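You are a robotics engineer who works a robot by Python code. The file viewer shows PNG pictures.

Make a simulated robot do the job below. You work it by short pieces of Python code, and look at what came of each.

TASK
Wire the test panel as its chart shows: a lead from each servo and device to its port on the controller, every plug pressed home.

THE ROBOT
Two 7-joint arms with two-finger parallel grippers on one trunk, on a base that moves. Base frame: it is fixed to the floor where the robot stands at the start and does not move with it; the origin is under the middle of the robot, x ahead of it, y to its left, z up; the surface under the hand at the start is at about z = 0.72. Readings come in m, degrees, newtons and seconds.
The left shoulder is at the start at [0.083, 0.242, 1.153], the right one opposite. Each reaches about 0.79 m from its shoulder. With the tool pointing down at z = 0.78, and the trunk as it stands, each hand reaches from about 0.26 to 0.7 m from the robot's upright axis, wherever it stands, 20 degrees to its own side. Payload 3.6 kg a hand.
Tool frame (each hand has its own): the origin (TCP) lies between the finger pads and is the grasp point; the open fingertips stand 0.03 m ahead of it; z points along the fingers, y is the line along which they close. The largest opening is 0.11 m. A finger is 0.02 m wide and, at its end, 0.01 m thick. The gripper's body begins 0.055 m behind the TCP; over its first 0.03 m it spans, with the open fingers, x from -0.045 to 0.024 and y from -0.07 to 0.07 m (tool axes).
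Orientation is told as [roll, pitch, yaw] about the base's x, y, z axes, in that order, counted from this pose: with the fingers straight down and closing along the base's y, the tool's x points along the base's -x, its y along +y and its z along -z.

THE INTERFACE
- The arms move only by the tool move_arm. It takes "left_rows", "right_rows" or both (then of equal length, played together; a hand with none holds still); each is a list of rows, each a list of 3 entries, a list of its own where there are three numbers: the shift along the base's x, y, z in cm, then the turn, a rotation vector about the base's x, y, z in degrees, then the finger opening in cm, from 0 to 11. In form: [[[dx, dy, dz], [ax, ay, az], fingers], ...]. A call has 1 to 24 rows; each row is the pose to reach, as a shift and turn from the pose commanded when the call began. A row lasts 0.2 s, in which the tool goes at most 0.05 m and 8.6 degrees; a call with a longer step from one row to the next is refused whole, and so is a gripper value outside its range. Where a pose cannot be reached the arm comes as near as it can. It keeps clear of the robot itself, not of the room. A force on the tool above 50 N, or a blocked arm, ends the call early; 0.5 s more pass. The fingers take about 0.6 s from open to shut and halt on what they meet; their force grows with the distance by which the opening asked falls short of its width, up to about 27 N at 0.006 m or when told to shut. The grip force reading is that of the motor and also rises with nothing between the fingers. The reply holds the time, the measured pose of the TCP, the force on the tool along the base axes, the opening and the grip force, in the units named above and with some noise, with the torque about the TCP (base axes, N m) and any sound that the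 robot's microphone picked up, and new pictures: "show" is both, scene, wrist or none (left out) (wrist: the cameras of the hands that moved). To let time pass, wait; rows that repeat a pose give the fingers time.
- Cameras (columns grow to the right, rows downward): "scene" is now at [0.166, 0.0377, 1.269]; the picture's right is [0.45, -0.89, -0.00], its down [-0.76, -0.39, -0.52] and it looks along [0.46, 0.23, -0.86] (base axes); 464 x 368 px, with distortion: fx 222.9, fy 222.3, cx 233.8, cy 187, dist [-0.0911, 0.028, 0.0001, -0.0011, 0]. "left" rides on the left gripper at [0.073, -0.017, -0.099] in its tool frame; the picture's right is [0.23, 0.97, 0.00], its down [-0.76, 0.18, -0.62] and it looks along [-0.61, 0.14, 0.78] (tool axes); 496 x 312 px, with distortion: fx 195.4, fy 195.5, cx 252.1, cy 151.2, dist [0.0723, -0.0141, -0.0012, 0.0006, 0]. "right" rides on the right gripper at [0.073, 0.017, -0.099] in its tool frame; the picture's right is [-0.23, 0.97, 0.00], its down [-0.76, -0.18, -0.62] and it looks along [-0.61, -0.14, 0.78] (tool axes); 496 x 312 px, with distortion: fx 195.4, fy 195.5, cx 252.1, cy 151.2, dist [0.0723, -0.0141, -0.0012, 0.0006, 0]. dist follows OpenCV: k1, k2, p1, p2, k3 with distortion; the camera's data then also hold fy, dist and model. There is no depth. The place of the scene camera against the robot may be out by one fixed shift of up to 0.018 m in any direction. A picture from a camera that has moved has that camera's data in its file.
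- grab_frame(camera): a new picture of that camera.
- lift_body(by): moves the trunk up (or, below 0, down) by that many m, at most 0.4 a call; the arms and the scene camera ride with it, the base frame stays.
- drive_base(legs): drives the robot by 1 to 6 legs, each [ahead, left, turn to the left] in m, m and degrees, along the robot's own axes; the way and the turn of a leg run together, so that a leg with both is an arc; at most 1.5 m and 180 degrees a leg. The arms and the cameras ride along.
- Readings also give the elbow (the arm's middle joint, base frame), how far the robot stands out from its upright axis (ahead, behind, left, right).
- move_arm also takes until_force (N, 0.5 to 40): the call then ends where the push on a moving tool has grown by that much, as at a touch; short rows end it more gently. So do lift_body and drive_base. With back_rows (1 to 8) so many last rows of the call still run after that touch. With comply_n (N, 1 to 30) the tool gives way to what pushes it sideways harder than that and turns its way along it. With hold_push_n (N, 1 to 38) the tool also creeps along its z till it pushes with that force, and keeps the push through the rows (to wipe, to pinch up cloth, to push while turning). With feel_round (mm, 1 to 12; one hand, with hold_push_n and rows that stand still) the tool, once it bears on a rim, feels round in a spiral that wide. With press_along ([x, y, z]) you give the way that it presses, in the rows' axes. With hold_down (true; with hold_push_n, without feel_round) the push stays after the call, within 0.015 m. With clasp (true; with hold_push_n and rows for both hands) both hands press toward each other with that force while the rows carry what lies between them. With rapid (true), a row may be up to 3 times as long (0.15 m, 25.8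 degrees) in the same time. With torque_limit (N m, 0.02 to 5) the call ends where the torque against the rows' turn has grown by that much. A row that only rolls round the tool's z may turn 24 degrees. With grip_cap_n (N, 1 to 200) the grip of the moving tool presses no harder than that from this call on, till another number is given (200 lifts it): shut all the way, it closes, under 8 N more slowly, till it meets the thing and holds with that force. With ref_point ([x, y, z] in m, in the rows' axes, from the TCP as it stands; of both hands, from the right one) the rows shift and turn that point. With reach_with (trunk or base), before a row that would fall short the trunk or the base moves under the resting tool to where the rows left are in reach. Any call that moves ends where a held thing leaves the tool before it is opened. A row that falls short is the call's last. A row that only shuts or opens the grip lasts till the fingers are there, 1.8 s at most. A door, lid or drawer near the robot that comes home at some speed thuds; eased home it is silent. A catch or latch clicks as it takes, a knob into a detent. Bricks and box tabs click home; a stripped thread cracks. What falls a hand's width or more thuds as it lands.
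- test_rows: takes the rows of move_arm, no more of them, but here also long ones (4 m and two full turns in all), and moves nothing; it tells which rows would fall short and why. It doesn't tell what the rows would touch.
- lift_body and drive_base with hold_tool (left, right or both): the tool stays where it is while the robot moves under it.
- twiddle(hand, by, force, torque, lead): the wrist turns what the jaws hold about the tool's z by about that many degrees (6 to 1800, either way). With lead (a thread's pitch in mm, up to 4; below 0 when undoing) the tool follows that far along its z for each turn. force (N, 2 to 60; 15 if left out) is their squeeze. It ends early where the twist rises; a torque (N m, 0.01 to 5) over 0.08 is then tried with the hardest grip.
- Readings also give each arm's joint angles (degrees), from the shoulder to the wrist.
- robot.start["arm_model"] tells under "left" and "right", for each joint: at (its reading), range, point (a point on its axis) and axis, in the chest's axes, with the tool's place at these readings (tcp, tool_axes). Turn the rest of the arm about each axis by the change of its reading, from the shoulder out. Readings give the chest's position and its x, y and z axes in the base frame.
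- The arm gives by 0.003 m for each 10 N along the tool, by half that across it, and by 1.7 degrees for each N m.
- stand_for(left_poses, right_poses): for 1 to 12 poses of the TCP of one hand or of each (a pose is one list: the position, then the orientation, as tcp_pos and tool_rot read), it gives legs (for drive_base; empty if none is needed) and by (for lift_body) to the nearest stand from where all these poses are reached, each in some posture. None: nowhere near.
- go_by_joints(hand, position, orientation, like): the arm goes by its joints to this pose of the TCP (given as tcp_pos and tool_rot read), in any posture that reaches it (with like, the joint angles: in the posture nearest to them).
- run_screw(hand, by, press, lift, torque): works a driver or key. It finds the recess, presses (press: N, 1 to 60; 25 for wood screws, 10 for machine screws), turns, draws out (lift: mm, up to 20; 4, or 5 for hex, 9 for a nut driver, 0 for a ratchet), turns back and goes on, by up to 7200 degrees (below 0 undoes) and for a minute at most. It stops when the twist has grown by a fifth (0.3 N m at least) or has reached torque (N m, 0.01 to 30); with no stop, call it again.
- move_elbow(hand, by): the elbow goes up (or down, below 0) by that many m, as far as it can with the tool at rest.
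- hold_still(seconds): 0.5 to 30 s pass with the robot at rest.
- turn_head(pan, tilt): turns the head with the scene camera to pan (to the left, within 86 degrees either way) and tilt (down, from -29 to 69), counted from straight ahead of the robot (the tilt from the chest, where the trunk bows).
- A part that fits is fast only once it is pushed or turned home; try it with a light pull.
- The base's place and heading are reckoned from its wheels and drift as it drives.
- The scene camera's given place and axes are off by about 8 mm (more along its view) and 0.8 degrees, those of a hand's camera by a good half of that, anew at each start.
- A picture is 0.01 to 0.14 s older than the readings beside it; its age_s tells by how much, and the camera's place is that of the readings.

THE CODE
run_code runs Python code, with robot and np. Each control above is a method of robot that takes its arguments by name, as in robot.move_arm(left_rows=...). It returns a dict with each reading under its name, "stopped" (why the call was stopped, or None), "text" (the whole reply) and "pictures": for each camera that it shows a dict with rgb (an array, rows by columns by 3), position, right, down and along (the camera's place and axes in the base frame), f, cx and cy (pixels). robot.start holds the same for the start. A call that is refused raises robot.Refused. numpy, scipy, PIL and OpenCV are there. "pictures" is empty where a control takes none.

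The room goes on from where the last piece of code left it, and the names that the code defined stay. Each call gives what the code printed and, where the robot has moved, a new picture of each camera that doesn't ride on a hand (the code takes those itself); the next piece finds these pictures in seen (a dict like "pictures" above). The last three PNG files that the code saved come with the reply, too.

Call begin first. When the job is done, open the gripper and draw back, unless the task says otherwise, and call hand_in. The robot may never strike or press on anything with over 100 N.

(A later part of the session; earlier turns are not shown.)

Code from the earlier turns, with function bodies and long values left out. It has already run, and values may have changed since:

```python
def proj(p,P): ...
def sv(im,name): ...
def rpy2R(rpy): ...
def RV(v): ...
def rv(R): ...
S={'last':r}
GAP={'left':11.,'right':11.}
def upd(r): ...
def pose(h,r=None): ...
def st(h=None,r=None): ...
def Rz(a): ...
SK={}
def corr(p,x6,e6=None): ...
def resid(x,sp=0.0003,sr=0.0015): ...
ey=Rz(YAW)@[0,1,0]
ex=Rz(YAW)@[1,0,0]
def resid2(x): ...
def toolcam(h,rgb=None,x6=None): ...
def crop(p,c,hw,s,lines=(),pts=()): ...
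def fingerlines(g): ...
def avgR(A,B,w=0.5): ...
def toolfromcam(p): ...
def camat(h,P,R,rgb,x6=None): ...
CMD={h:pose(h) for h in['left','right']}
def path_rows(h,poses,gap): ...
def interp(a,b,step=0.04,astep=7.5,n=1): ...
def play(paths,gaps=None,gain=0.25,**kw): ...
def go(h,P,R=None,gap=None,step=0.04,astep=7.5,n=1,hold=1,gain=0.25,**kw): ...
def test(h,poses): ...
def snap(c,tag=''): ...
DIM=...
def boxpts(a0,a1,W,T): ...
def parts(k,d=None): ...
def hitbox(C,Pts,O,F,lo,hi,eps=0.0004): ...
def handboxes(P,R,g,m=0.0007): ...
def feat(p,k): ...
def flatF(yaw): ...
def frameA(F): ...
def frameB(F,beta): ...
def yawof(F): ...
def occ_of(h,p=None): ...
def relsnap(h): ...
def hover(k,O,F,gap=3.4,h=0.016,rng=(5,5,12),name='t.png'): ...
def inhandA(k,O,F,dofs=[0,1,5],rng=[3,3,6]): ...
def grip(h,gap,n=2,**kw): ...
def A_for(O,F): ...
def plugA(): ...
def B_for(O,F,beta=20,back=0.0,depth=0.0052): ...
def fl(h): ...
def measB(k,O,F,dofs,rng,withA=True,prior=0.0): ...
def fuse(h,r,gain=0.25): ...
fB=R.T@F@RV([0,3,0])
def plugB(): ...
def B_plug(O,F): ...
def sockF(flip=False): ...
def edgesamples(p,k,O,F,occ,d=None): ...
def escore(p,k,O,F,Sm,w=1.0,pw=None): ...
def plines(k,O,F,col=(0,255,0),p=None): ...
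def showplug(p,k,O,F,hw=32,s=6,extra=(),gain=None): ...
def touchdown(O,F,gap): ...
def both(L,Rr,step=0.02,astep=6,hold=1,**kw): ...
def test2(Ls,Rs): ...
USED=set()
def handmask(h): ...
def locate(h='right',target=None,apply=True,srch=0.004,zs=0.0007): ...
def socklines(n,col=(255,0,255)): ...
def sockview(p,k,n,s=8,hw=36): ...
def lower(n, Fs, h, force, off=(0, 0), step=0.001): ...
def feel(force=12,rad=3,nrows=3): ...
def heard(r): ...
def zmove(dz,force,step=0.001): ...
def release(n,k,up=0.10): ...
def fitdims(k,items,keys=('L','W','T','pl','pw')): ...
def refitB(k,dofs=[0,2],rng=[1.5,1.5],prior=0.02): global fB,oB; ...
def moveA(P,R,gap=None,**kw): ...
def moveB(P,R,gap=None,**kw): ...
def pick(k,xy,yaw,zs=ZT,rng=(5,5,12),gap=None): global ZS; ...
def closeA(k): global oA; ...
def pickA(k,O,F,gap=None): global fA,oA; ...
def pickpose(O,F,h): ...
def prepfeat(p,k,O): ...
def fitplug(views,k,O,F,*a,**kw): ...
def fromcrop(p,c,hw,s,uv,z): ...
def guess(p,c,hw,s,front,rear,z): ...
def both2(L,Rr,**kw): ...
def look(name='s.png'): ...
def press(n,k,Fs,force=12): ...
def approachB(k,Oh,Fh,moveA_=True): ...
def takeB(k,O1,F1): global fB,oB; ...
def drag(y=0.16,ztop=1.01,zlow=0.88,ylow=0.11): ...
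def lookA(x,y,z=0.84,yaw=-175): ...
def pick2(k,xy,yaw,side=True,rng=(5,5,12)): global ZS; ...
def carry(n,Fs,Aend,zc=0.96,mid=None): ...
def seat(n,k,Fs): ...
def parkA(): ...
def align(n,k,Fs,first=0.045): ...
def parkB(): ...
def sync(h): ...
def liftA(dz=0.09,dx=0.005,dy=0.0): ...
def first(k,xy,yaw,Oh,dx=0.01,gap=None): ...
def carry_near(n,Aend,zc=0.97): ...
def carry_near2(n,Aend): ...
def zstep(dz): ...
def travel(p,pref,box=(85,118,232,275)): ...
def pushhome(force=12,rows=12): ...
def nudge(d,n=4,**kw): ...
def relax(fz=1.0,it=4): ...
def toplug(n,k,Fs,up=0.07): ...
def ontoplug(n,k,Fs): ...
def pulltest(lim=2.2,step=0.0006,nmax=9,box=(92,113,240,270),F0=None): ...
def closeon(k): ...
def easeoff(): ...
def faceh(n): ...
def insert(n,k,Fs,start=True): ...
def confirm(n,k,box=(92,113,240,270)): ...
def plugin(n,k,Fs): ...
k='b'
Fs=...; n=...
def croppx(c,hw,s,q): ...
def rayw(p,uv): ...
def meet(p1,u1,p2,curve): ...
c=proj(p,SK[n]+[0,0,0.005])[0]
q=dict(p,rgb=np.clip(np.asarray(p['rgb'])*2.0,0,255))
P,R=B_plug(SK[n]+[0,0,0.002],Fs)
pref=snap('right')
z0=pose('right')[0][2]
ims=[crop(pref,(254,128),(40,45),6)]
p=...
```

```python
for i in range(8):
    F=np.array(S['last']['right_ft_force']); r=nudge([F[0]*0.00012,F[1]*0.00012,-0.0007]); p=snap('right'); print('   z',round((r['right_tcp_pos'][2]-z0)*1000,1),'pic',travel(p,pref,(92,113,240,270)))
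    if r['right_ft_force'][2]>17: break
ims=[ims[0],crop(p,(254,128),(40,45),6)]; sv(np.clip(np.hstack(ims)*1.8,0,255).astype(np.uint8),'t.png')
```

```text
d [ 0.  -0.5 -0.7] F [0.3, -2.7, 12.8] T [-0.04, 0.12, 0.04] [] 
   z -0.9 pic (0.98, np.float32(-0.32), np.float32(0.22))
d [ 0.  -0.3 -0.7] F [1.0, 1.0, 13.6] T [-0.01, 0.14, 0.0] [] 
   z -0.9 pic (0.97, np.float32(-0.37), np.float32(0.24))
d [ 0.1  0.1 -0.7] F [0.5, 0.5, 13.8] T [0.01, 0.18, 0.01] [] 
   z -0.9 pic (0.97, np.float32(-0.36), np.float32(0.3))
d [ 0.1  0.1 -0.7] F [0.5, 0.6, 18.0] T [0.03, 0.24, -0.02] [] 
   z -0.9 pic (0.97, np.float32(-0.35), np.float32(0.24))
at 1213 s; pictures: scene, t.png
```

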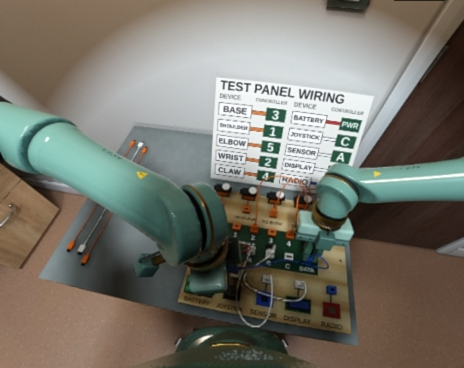

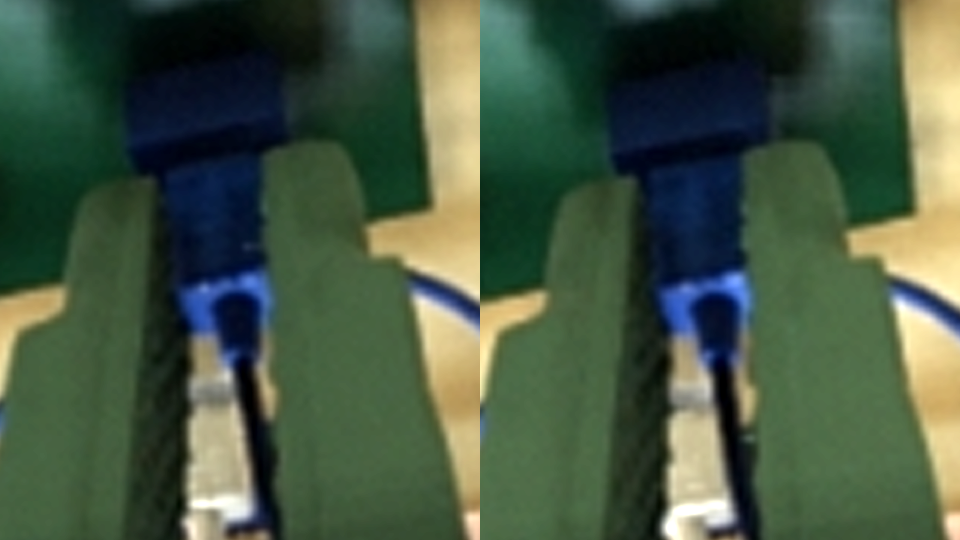

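```python
for i in range(8):
    F=np.array(S['last']['right_ft_force'])
    if F[2]<3: break
    nudge([F[0]*0.0001,F[1]*0.0001,min(0.002,F[2]*0.00022)])
ok=confirm(n,k)
```

```text
d [0.  0.1 2. ] F [0.5, 0.4, 11.7] T [0.04, 0.13, 0.02] [] 
d [0. 0. 2.] F [1.5, 1.7, 6.7] T [0.09, 0.09, 0.0] [] 
d [0.2 0.2 1.5] F [1.7, 0.9, 0.9] T [0.04, 0.0, -0.03] [] 
F [2.8, -0.3, 0.3] []
right [ 0.3381 -0.1943  0.7855] [  0.  -18.7 170.2] F [-0.4, 0.9, -0.7] gap 0.02 g 0.1 J [84, 43, -115, 109, -115, 76, 54] elb [ 0.3  -0.44  1.11] t 1217.1 
d [0. 0. 1.] F [-0.3, -0.1, 1.4] T [0.02, 0.01, 0.0] [] 
right [ 0.3379 -0.1933  0.7869] [  0.  -18.8 170.2] F [-1.4, 0.8, 1.3] gap 0.0124 g 27.3 J [84, 43, -115, 110, -114, 77, 54] elb [ 0.31 -0.43  1.11] t 1219.0 
d [0.  0.  0.6] F [-1.2, 3.2, 0.3] T [0.11, 0.02, -0.01] [] 
   z 0.2 pic (0.99, np.float32(-0.0), np.float32(0.01))
d [0.  0.  0.6] F [0.4, 3.4, -0.1] T [0.13, 0.03, -0.02] [] 
   z 0.2 pic (0.99, np.float32(-0.01), np.float32(0.01))
d [0.  0.  0.6] F [-0.5, 1.6, -2.6] T [0.06, 0.03, -0.04] [] 
   z 0.3 pic (0.99, np.float32(0.01), np.float32(-0.04))
   mean F [-1.3, 0.6, -3.1]
HOLDS
d [ 0.   0.  -0.8] F [-1.4, 0.0, -0.8] T [0.02, 0.05, -0.01] [] 
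d [ 0.   0.  -0.8] F [-1.8, -0.6, 1.6] T [0.01, 0.09, -0.02] [] 
right [ 0.3386 -0.1926  0.7874] [-1.000e-01 -1.900e+01  1.701e+02] F [0.1, -0.7, 0.5] gap 0.0268 g 0.1 J [84, 43, -115, 109, -114, 77, 54] elb [ 0.31 -0.44  1.11] t 1224.9
at 1231 s; pictures: scene, r.png
```

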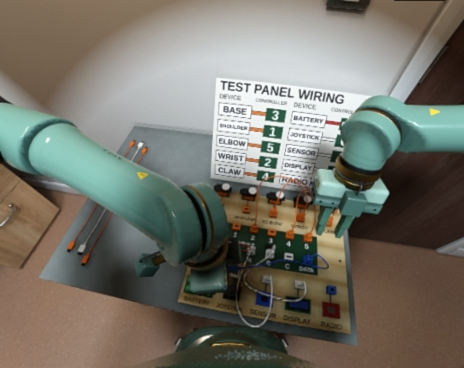

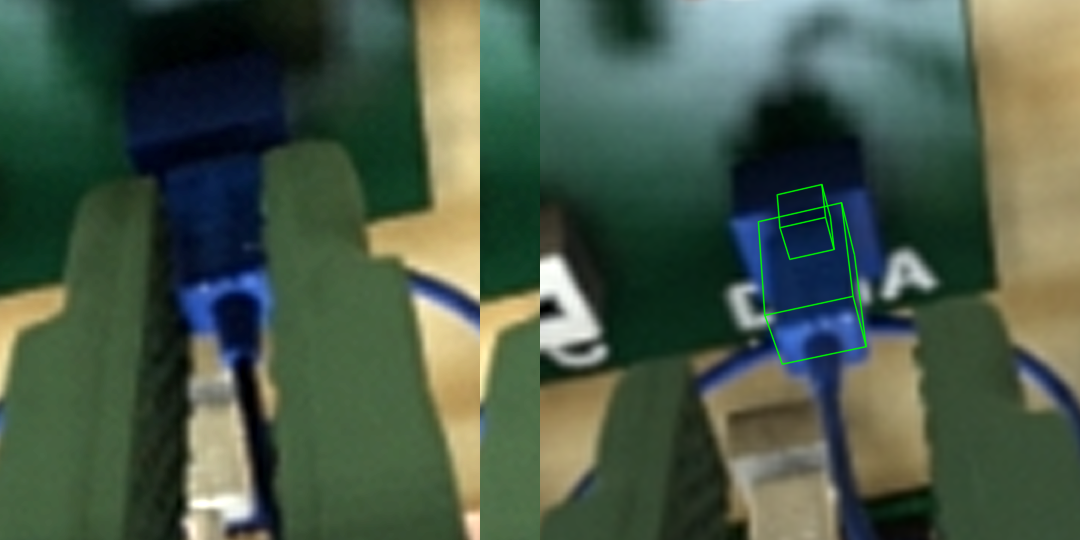

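```python
def closeup(n,k,Fs,up=0.03,g=2.0):
    p=toplug(n,k,Fs,up=up)
    P,R=B_plug(SK[n],Fs); go('right',P-R[:,2]*0.012,R,step=0.006,hold=3,gain=0); p,d=locate('right',n)
    c=proj(p,SK[n]+[0,0,0.005])[0]; q=dict(p,rgb=np.clip(np.asarray(p['rgb'])*g,0,255))
    sv(np.hstack([crop(q,c,30,11),crop(q,c,30,11,plines(k,SK[n],Fs,p=p)+socklines(n))]),'t.png')
    go('right',P-R[:,2]*0.035,R,step=0.012,hold=0); go('right',P-R[:,2]*0.035+[0,0,0.10],R,step=0.03,hold=1)
closeup(n,k,Fs)
```

```text
holes {'C': [-1.5, 0.2], 'JOYSTICK': [-1.1, -0.5], 'RADIO': [-1.5, -0.2]} corr [ 1.3 -0.3 -0.1]
right [ 0.3499 -0.1958  0.8198] [ -0.2 -19.  170.1] F [-0.2, 0.2, -0.1] gap 0.0268 g 0.1 J [88, 45, -114, 111, -112, 81, 51] elb [ 0.31 -0.44  1.13] t 1234.0 
holes {'3': [-1.5, 0.9], 'C': [-1.6, 0.3], 'JOYSTICK': [-1.4, 0.2], 'RADIO': [-1.9, -0.7]} corr [ 1.  -0.1 -0.6]
at 1238 s; pictures: scene, t.png
```

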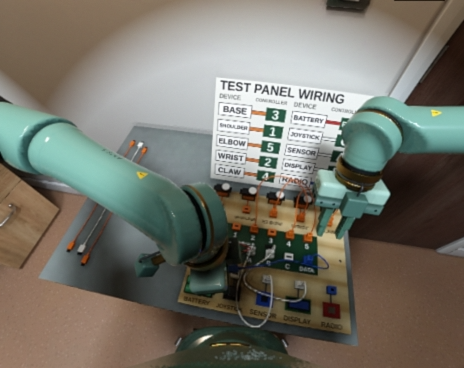

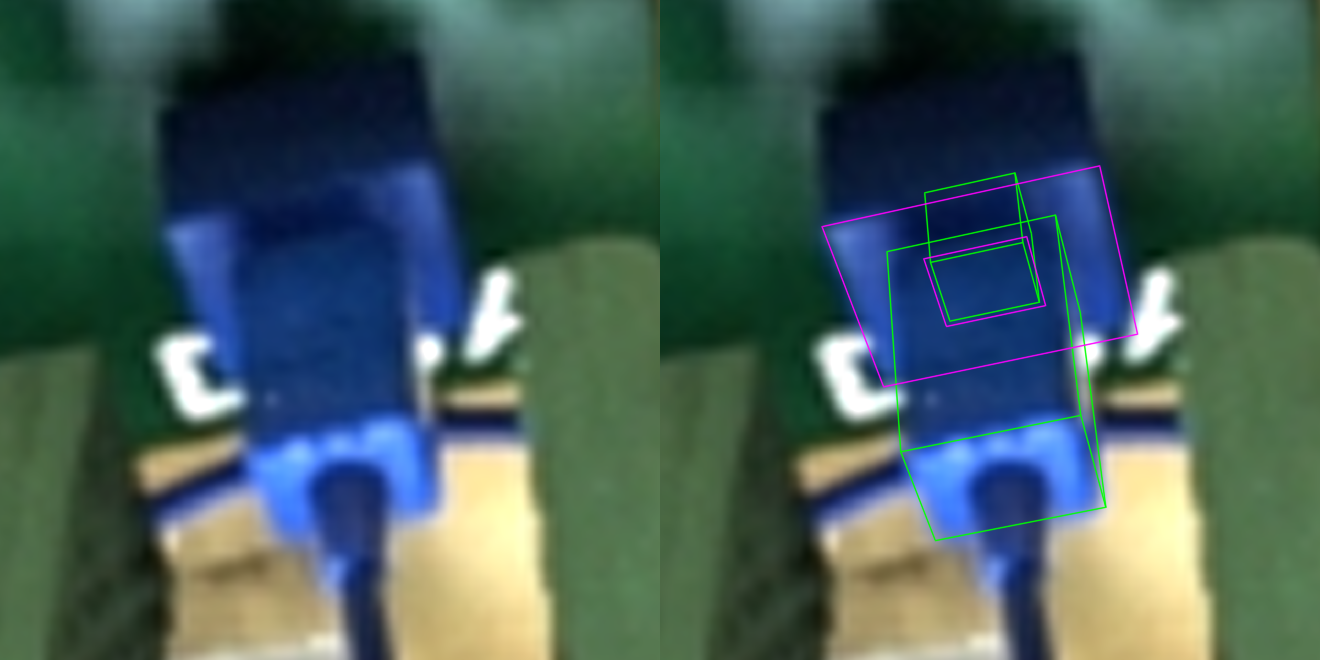

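```python
def presshome(F=10):
    z0=pose('right')[0][2]
    for i in range(9):
        f=np.array(S['last']['right_ft_force'])
        if f[2]>F: break
        rows=[[[float(f[0]*0.010),float(f[1]*0.010),-0.1],[0,0,0],GAP['right']]]*3
        r=upd(robot.move_arm(right_rows=rows)); print(round((r['right_tcp_pos'][2]-z0)*1000,1),r['right_ft_force'],heard(r) or '',end=' | ')
    for i in range(6):
        f=np.array(S['last']['right_ft_force'])
        if f[2]<3.5: break
        rows=[[[float(f[0]*0.010),float(f[1]*0.010),float(min(0.2,f[2]*0.022))],[0,0,0],GAP['right']]]*3
        r=upd(robot.move_arm(right_rows=rows))
    print(); sync('right')
def confirm(n,k,box=(92,113,240,270)):
    r=upd(robot.hold_still(seconds=0.5)); print('F',r['right_ft_force'],heard(r))
    sync('right'); grip('right',DIM[k]['W']*100+0.7,3); nudge([0,0,0.001]); sync('right'); grip('right',0,3)
    presshome(10)
    ok,tot=pulltest(lim=2.2,box=box)
    if ok:
        easeoff(); Fs=sockF((CMD['right'][1]@fB)[:,2]@ex>0); USED.add(n)
        grip('right',DIM[k]['W']*100+1.4,2); P,R=CMD['right']
        go('right',P-R[:,2]*0.012,step=0.006,hold=3,gain=0); p,d=locate('right',n)
        c=proj(p,SK[n]+[0,0,0.005])[0]; im=np.asarray(p['rgb']).astype(float); g=float(np.clip(230/np.percentile(im[85:150,220:285],99),1,3)); q=dict(p,rgb=np.clip(im*g,0,255))
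        sv(np.hstack([crop(q,c,30,10),crop(q,c,30,10,plines(k,SK[n],Fs,p=p)+socklines(n))]),'r.png')
        P,R=CMD['right']; go('right',P-R[:,2]*0.023,step=0.01,hold=0,gain=0); go('right',P-R[:,2]*0.023+[0,0,0.10],step=0.02,until_force=3)
    return ok
moveB([0.38,-0.2,0.97],rpy2R([0,10,-110]),gap=3.2,hold=0)
moveA(*A_for(np.array([0.33,-0.005,0.90]),Rz(88)@RV([0,14,0])),step=0.02,hold=0)
res=approachB(k,np.array([0.375,-0.015,0.915]),Rz(80)@RV([0,20,0])); st(); look()
```

```text
score 0.58 shift [-0.9  0.9 -1.4  0.8] in tool [-0.1 -0.7 49. ] [0.  0.8 0. ]
left [0.3778 0.0037 0.9327] [   0.2  -20.  -100. ] F [-0.1, 0.5, -0.9] gap 0.0062 g 27.5 J [87, 27, -93, 116, 104, -80, 12] elb [0.36 0.36 1.13] t 1246.2 
right [ 0.368  -0.0516  0.9458] [  -0.1   49.9 -100. ] F [0.0, 0.4, -0.1] gap 0.032 g 0.0 J [86, 52, -103, 131, -124, 33, -4] elb [ 0.28 -0.47  1.14] t 1246.2
at 1246 s; pictures: scene, t.png, s.png
```

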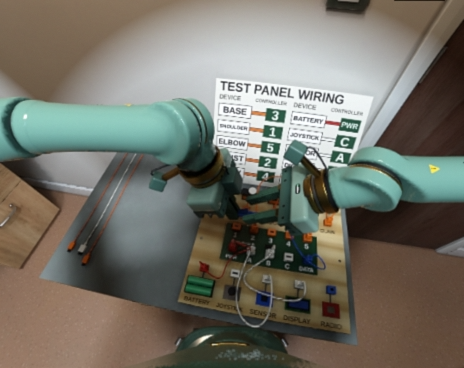

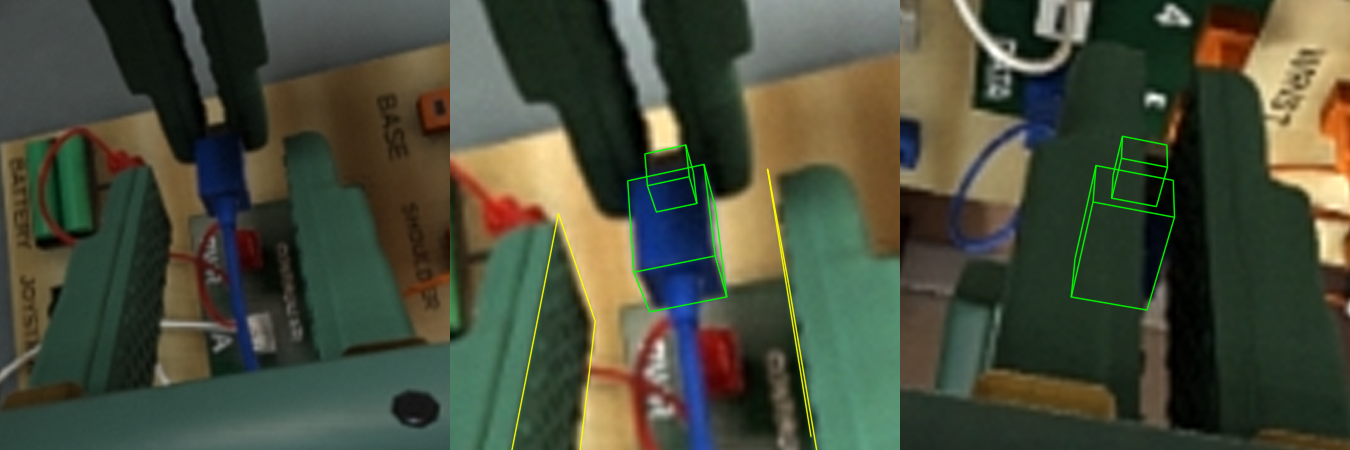

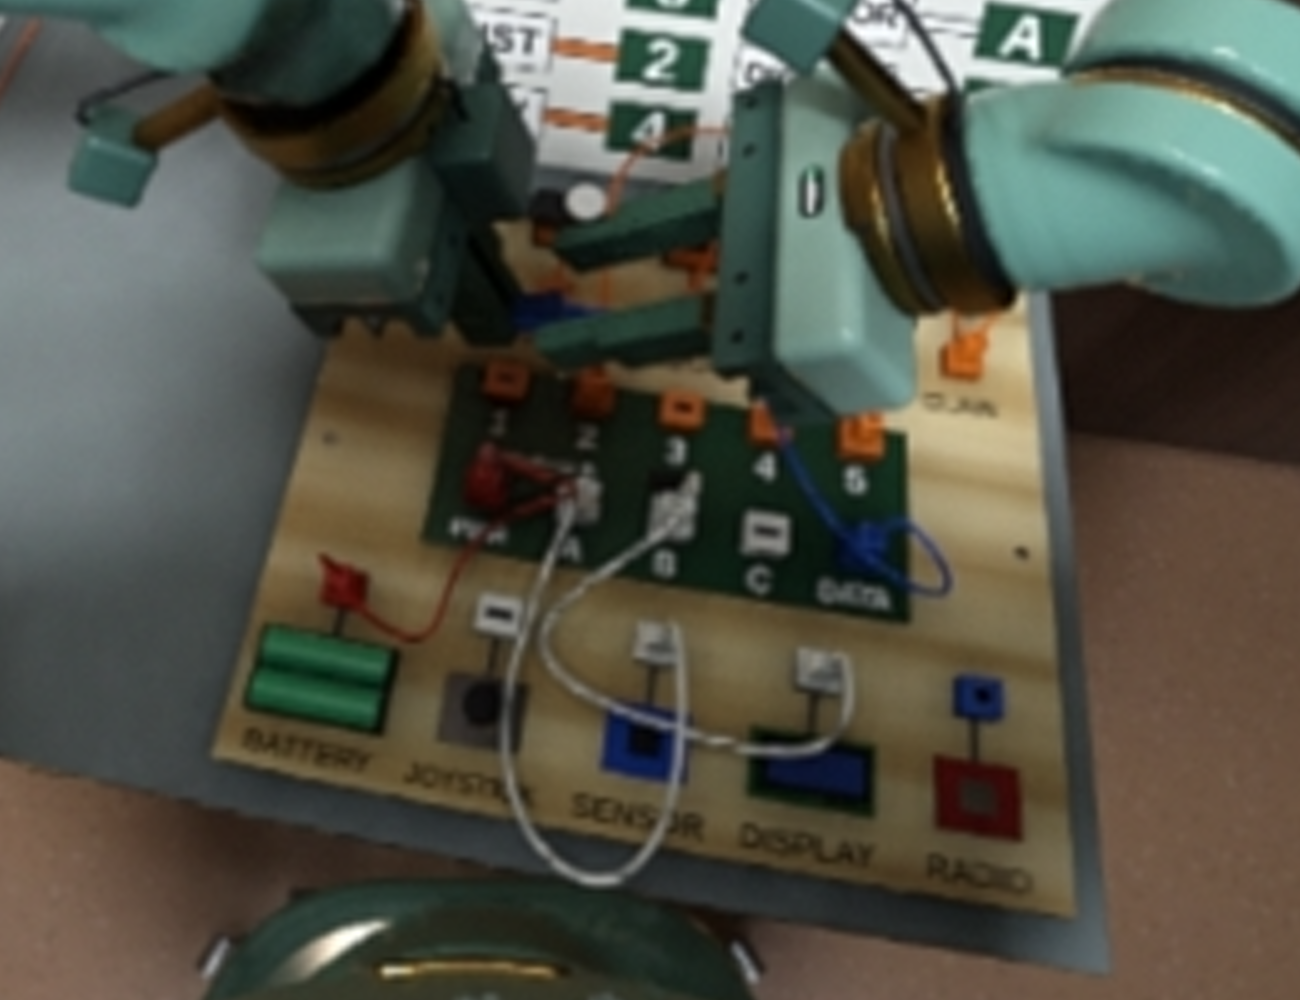

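```python
n='RADIO'
if takeB(k,*res):
    moveA([0.43,0.14,0.96],CMD['left'][1],hold=0); parkA()
    moveB(*B_plug(np.array([0.335,-0.08,0.905]),Rz(40)@RV([0,58,0])),step=0.02,astep=6,hold=0); look('l.png')
    moveB(*B_plug(np.array([0.27,-0.17,0.90]),Fs),step=0.02,astep=6,hold=0)
    moveB(*B_plug(np.array([0.265,-0.30,0.885]),Fs),step=0.02,astep=6); st(); look()
```

```text
score 0.55 shift [ 1.  -0.4 -0. ] in tool [ 2.4  0.4 40.5] [-0.   0.8  0. ]
right [ 0.369  -0.0432  0.934 ] [  0.1  49.9 -99.8] F [0.7, 0.5, 0.6] gap 0.0119 g 27.4 J [85, 50, -103, 130, -127, 33, 0] elb [ 0.28 -0.46  1.13] t 1248.7 
left [0.3777 0.0035 0.9326] [   0.1  -20.  -100. ] F [0.3, -0.3, -0.2] gap 0.0497 g 0.0 J [88, 26, -93, 116, 104, -80, 12] elb [0.36 0.35 1.13] t 1249.7 
in B [ 1.3  0.  35.9] beta 19.2 score 0.57
left [0.4397 0.2706 0.9281] [  0.1  -5.1 -80.3] F [0.1, 0.2, 0.7] gap 0.0497 g 0.1 J [91, 61, -93, 115, 112, -93, 2] elb [0.25 0.5  1.16] t 1261.0 
right [ 0.2757 -0.3009  0.9202] [  0.  -19.  170.2] F [0.0, -0.5, 0.0] gap 0.0119 g 26.7 J [86, 77, -97, 135, -120, 104, 34] elb [ 0.17 -0.54  1.16] t 1261.0
at 1261 s; pictures: scene, t.png, l.png, s.png
```

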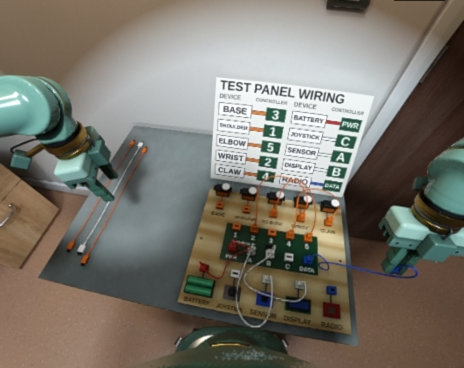

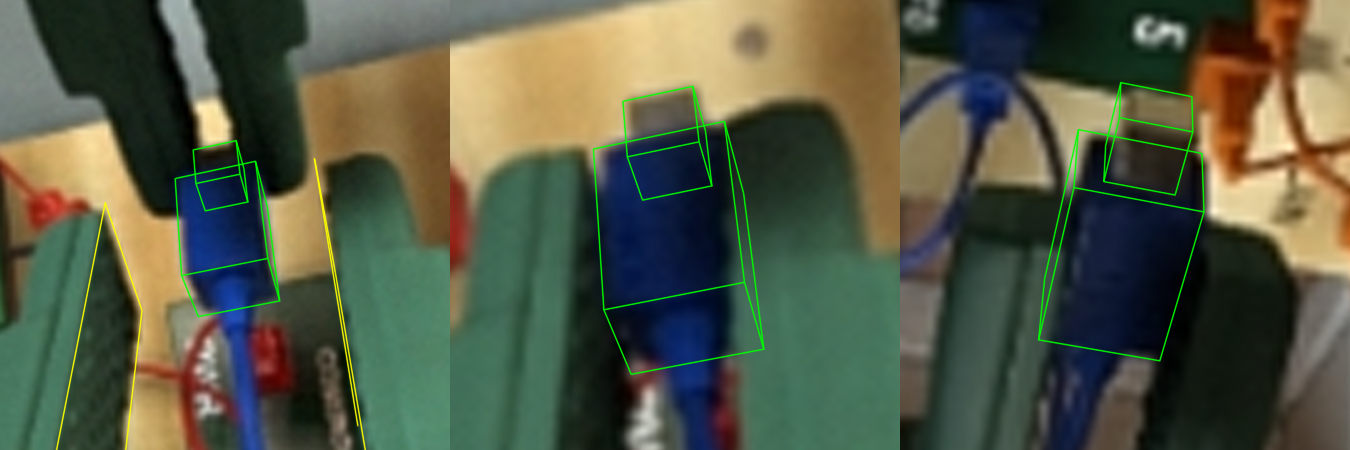

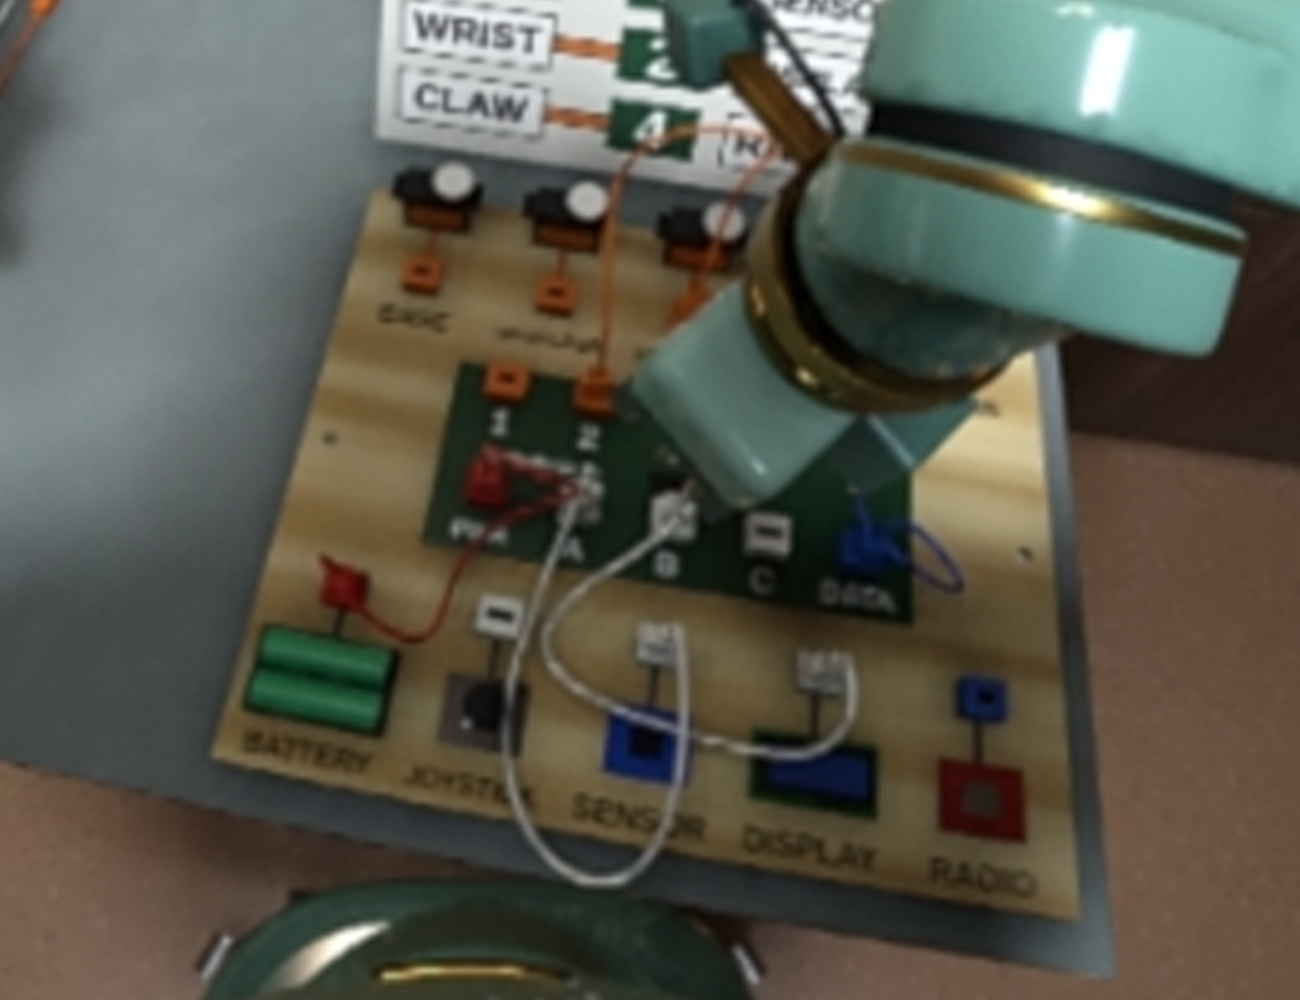

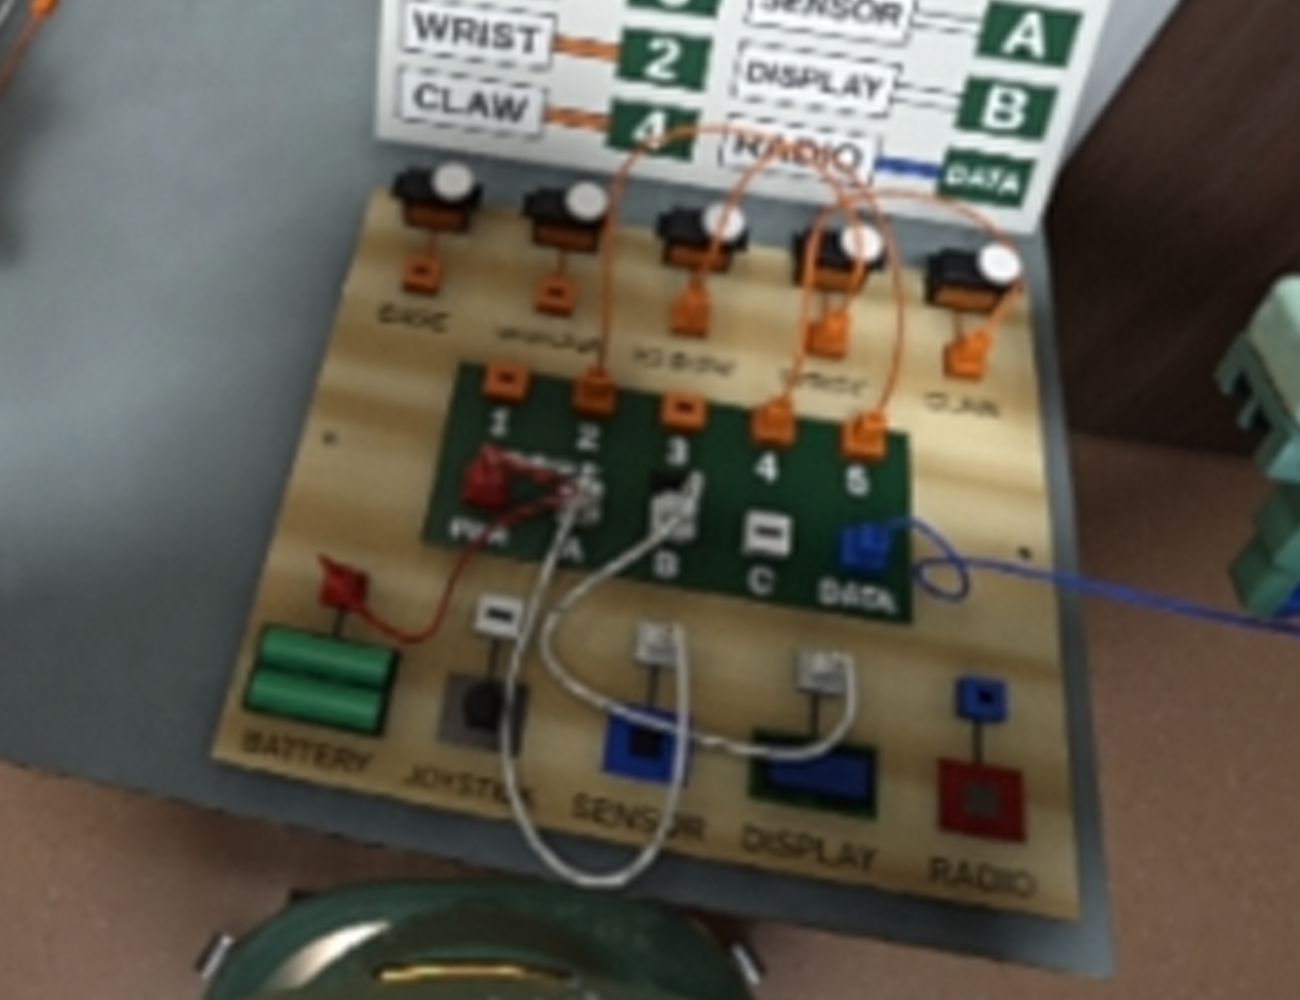

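```python
moveB(*B_plug(SK[n]+[0.012,-0.03,0.085],Fs),step=0.015,hold=0)
moveB(*B_plug(SK[n]+[0.008,0,0.055],Fs),step=0.015); st('right'); p=snap('right'); sv(crop(p,(252,100),(200,100),3.5),'r.png'); look()
```

```text
right [ 0.2748 -0.2419  0.8335] [ 1.000e-01 -1.910e+01  1.702e+02] F [0.8, -0.2, 0.5] gap 0.0119 g 26.9 J [75, 62, -102, 128, -127, 91, 50] elb [ 0.23 -0.5   1.11] t 1263.4
at 1263 s; pictures: scene, r.png, s.png
```

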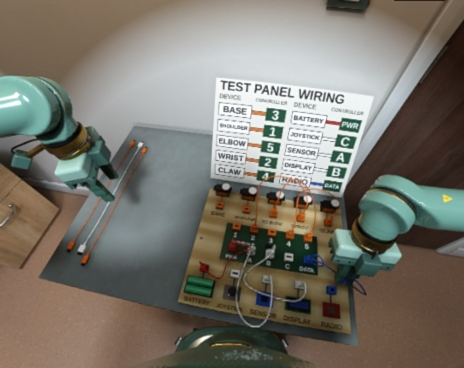

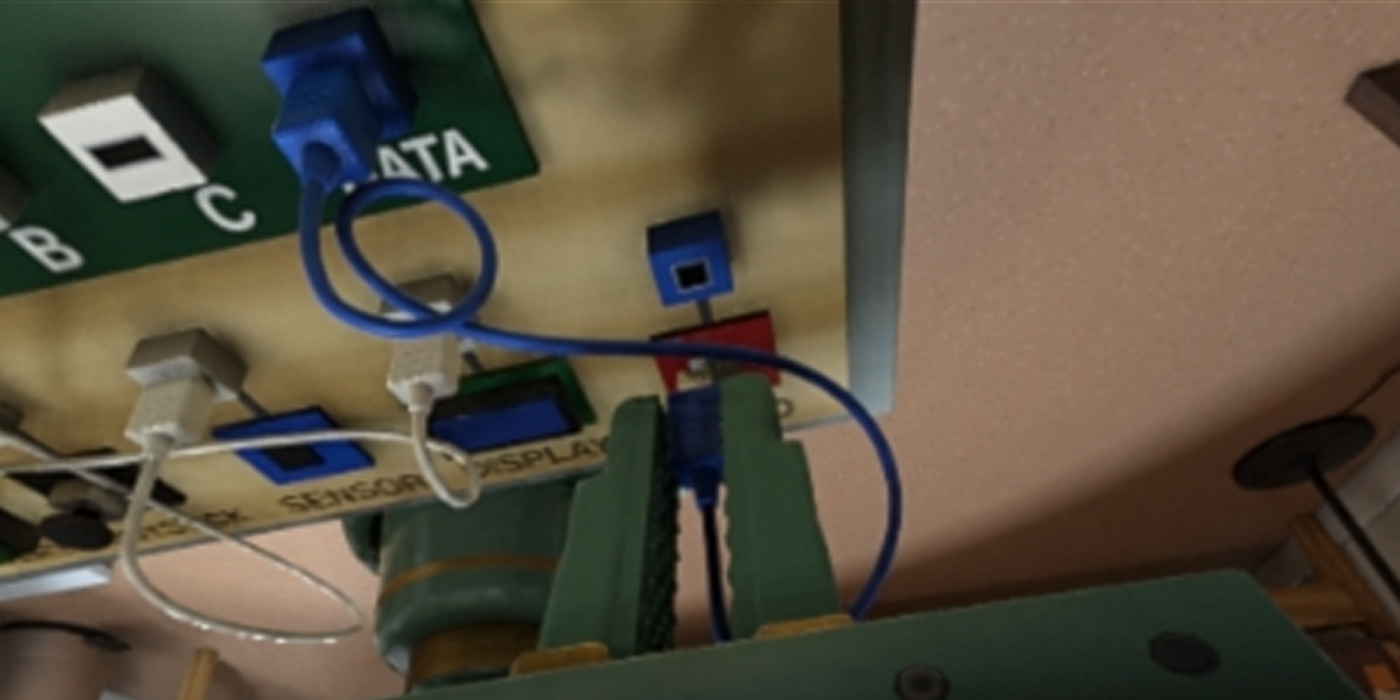

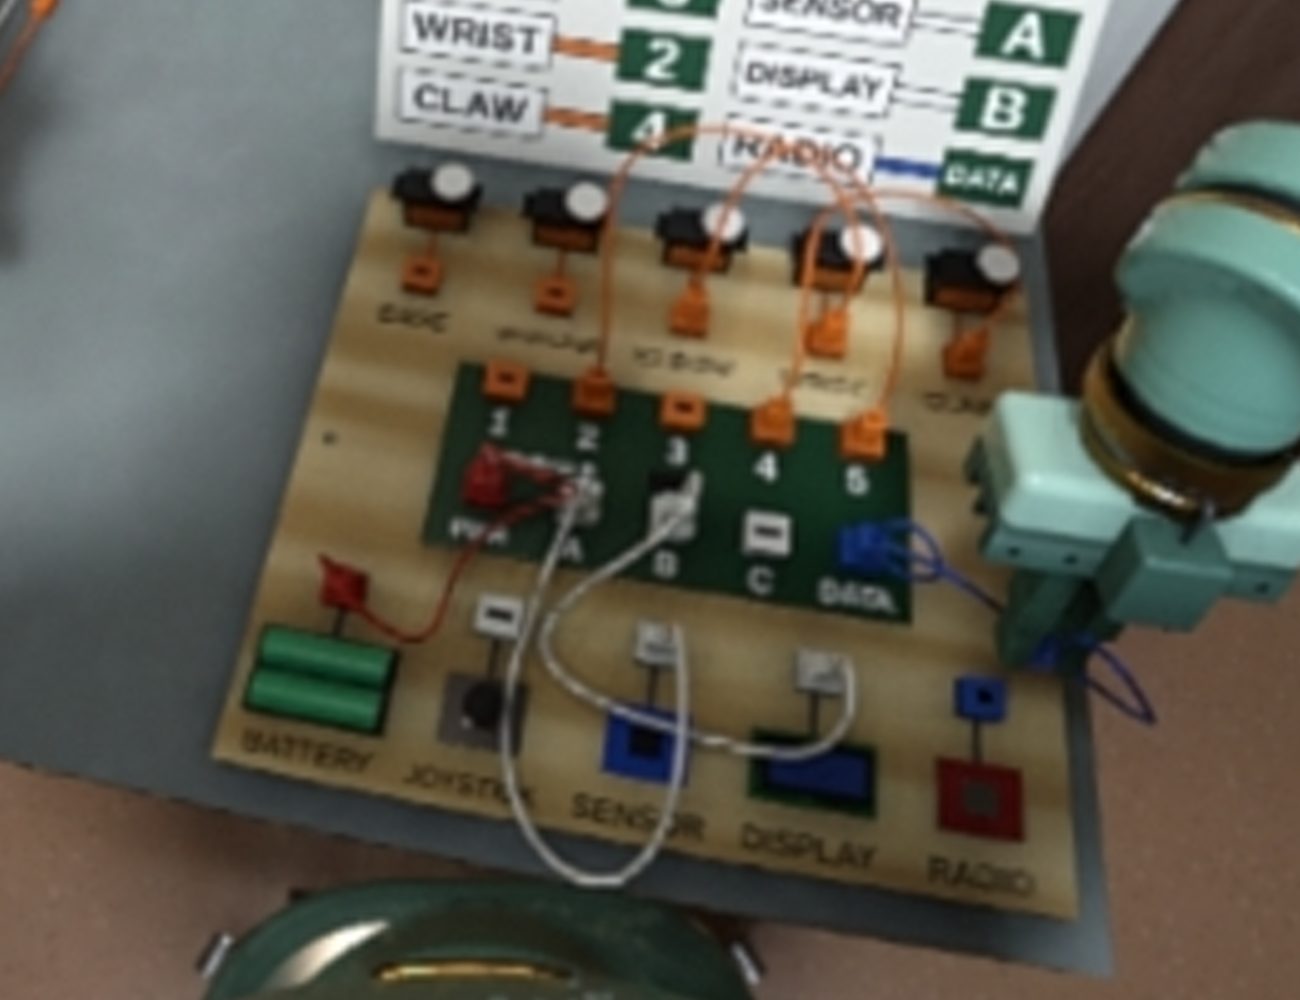

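```python
ps=snap('scene'); cur=[croppx((265,250),(130,100),5,q) for q in [(935,570),(1000,610),(1090,680),(1150,720)]]
for q in [(500,332),(600,347),(690,350),(800,370),(870,425)]:
    e,X=meet(p,croppx((252,100),(200,100),3.5,q),ps,cur); d=X-plugB()[0]; print(round(e*1000,1),np.round([d@ex,d@ey,d[2]],3))
align(n,k,Fs); look()
```

```text
0.3 [ 0.03   0.032 -0.001]
1.3 [ 0.022  0.015 -0.001]
0.2 [ 0.012 -0.002 -0.004]
0.1 [-0.002 -0.025 -0.006]
0.6 [-0.014 -0.038  0.004]
refit [-0.2 -0.4] score 0.45
holes {'C': [-0.7, 0.8]} corr [ 0.5 -0.8 -0.1]
holes {'C': [-0.5, 0.3]} corr [ 0.5 -0.3 -0. ]
right [ 0.2668 -0.2418  0.791 ] [ 1.000e-01 -1.910e+01  1.702e+02] F [0.2, -0.8, -0.3] gap 0.0119 g 27.0 J [70, 59, -103, 124, -130, 86, 51] elb [ 0.23 -0.5   1.09] t 1267.8
at 1268 s; pictures: scene, t.png, s.png
```

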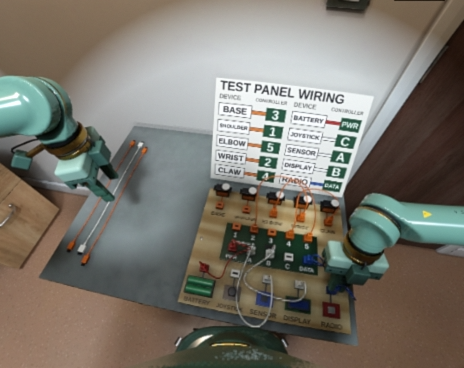

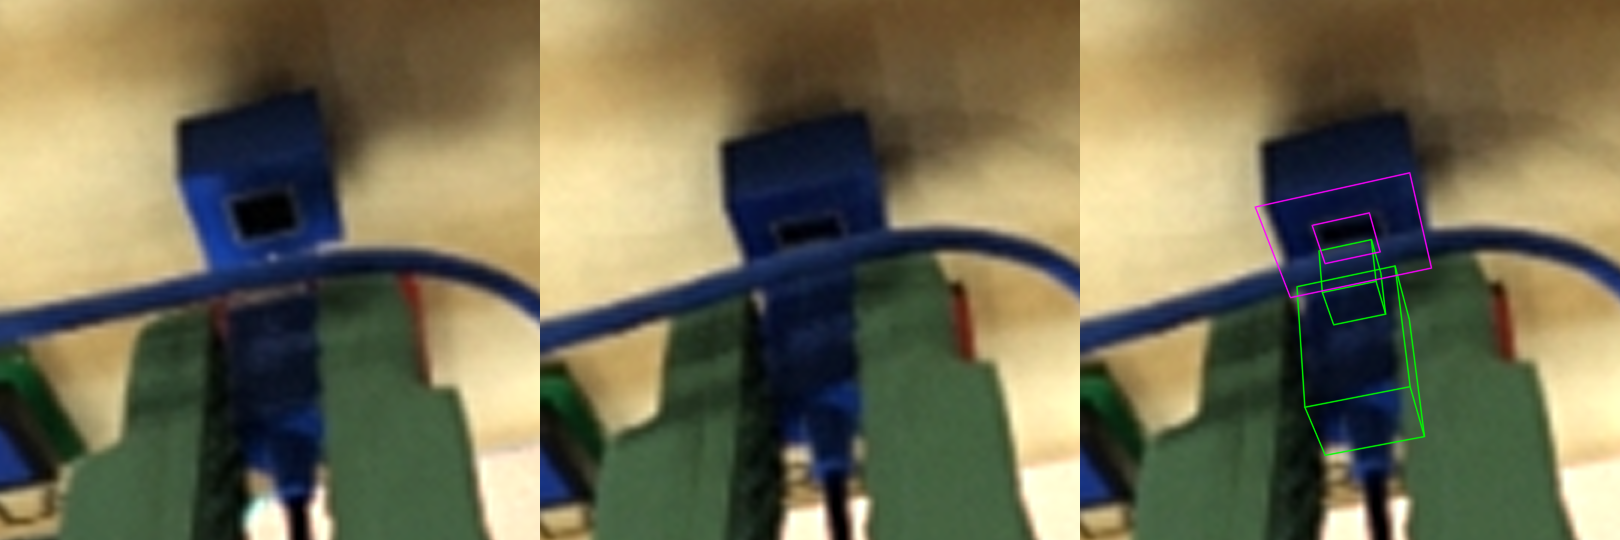

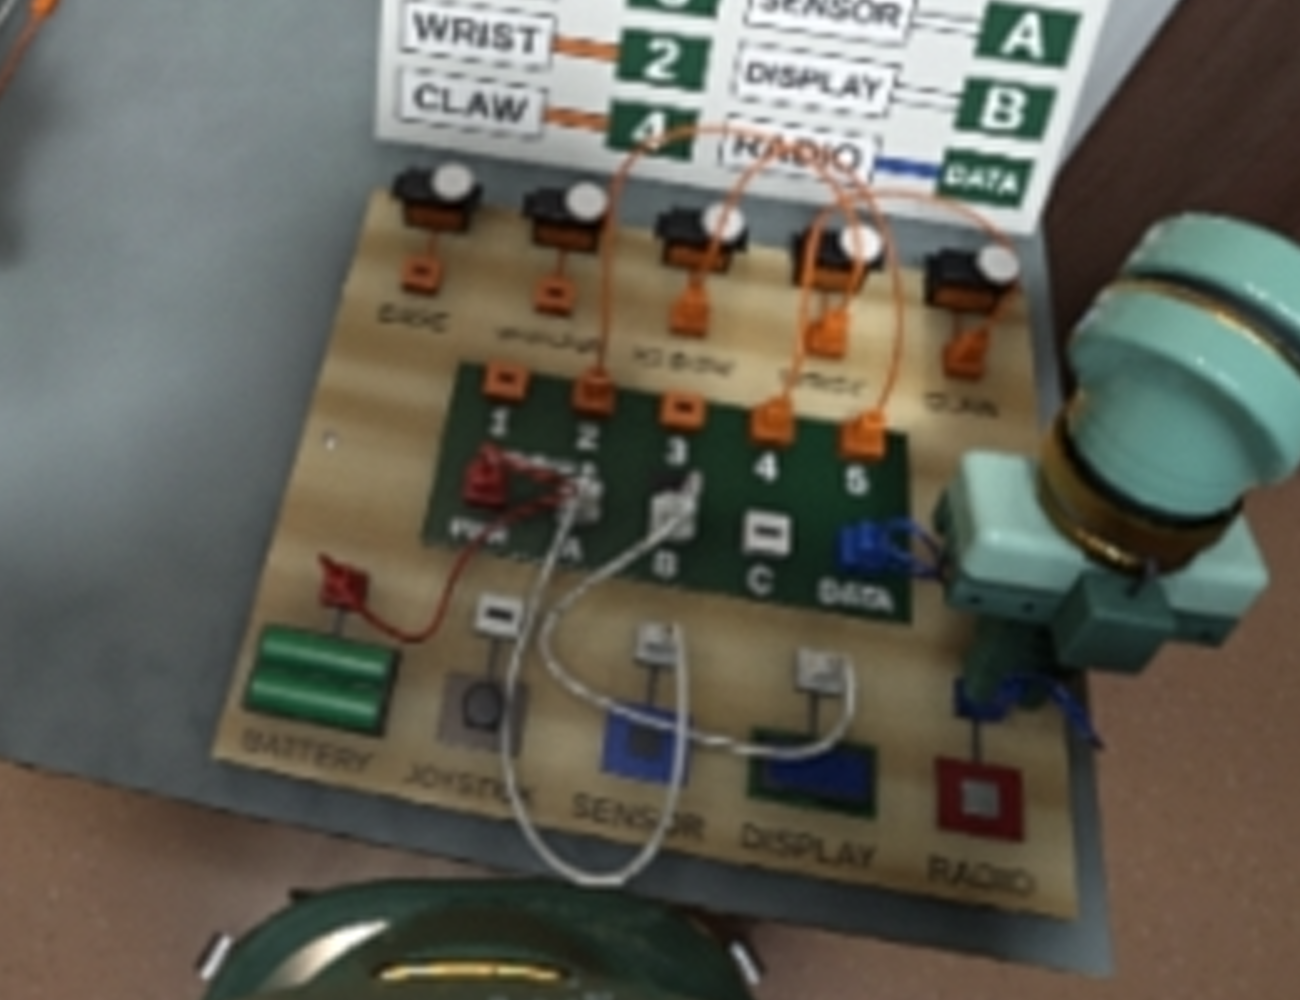

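```python
P,R=CMD['right']; CMD['right']=(P+0.0004*ey,R)
ok=plugin(n,k,Fs); look()
```

```text
9.2 [-0.8, -0.1, -0.3]  | 9.1 [-1.6, 0.0, 1.7]  | 7.5 [-1.6, -0.7, 2.0]  | 7.0 [-1.0, 0.4, 3.2]  | 6.9 [-0.5, 1.0, 6.0]  | 5.8 [0.4, 1.5, 8.1]  | 
snap False h 5.8
moved [ 0.1 -0.5 -3.5] turn [ 0.3  0.3 -0.9] F [-0.9, 0.3, -0.6] t 1278.8
['the right tool went since the first touch: [0.0004, -0.0004, -0.0038]', 'heard: snap', 'stopped in row 3 (right hand): it sank and bears again, or is held from two sides; the commanded pose is now the measured one']
h 2.4
F [-1.4, -1.1, 0.3] []
right [ 0.2684 -0.2423  0.7826] [ -0.3 -19.6 169.4] F [0.0, 0.5, -1.2] gap 0.0199 g 0.0 J [68, 59, -102, 122, -130, 84, 51] elb [ 0.23 -0.5   1.09] t 1280.2 
d [0. 0. 1.] F [0.3, 0.6, 0.2] T [-0.01, 0.01, -0.01] [] 
right [ 0.2683 -0.2423  0.7817] [ -0.3 -19.7 169.4] F [0.0, 0.2, 0.3] gap 0.0119 g 26.7 J [68, 59, -102, 122, -130, 84, 51] elb [ 0.23 -0.5   1.09] t 1282.1 
0.0 [1.3, 0.3, 1.4]  | 0.0 [0.4, 0.1, 4.3]  | -0.1 [-0.4, -0.3, 6.6]  | -0.1 [-0.5, -0.6, 8.6]  | -0.3 [-0.3, -1.6, 8.4]  | -0.3 [1.0, -0.4, 15.6]  | 
d [0.  0.  0.6] F [-1.0, 0.6, 0.1] T [0.02, 0.08, 0.02] [] 
   z 0.3 pic (0.99, np.float32(0.04), np.float32(-0.03))
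d [0.  0.  0.6] F [-1.0, 0.0, 0.0] T [-0.01, 0.03, -0.03] [] 
   z 0.3 pic (0.99, np.float32(0.04), np.float32(-0.01))
d [0.  0.  0.6] F [-0.9, 0.3, -2.1] T [-0.01, -0.05, -0.04] [] 
   z 1.3 pic (0.97, np.float32(0.05), np.float32(-0.09))
d [0.  0.  0.6] F [-0.6, 1.8, -1.7] T [0.04, -0.01, -0.01] [] 
   z 1.5 pic (0.97, np.float32(0.58), np.float32(-0.05))
d [0.  0.  0.6] F [-1.0, 0.0, -1.8] T [-0.01, -0.02, -0.01] [] 
   z 2.4 pic (0.94, np.float32(0.91), np.float32(-0.09))
LOOSE?
at 1294 s; pictures: scene, t.png, s.png
```

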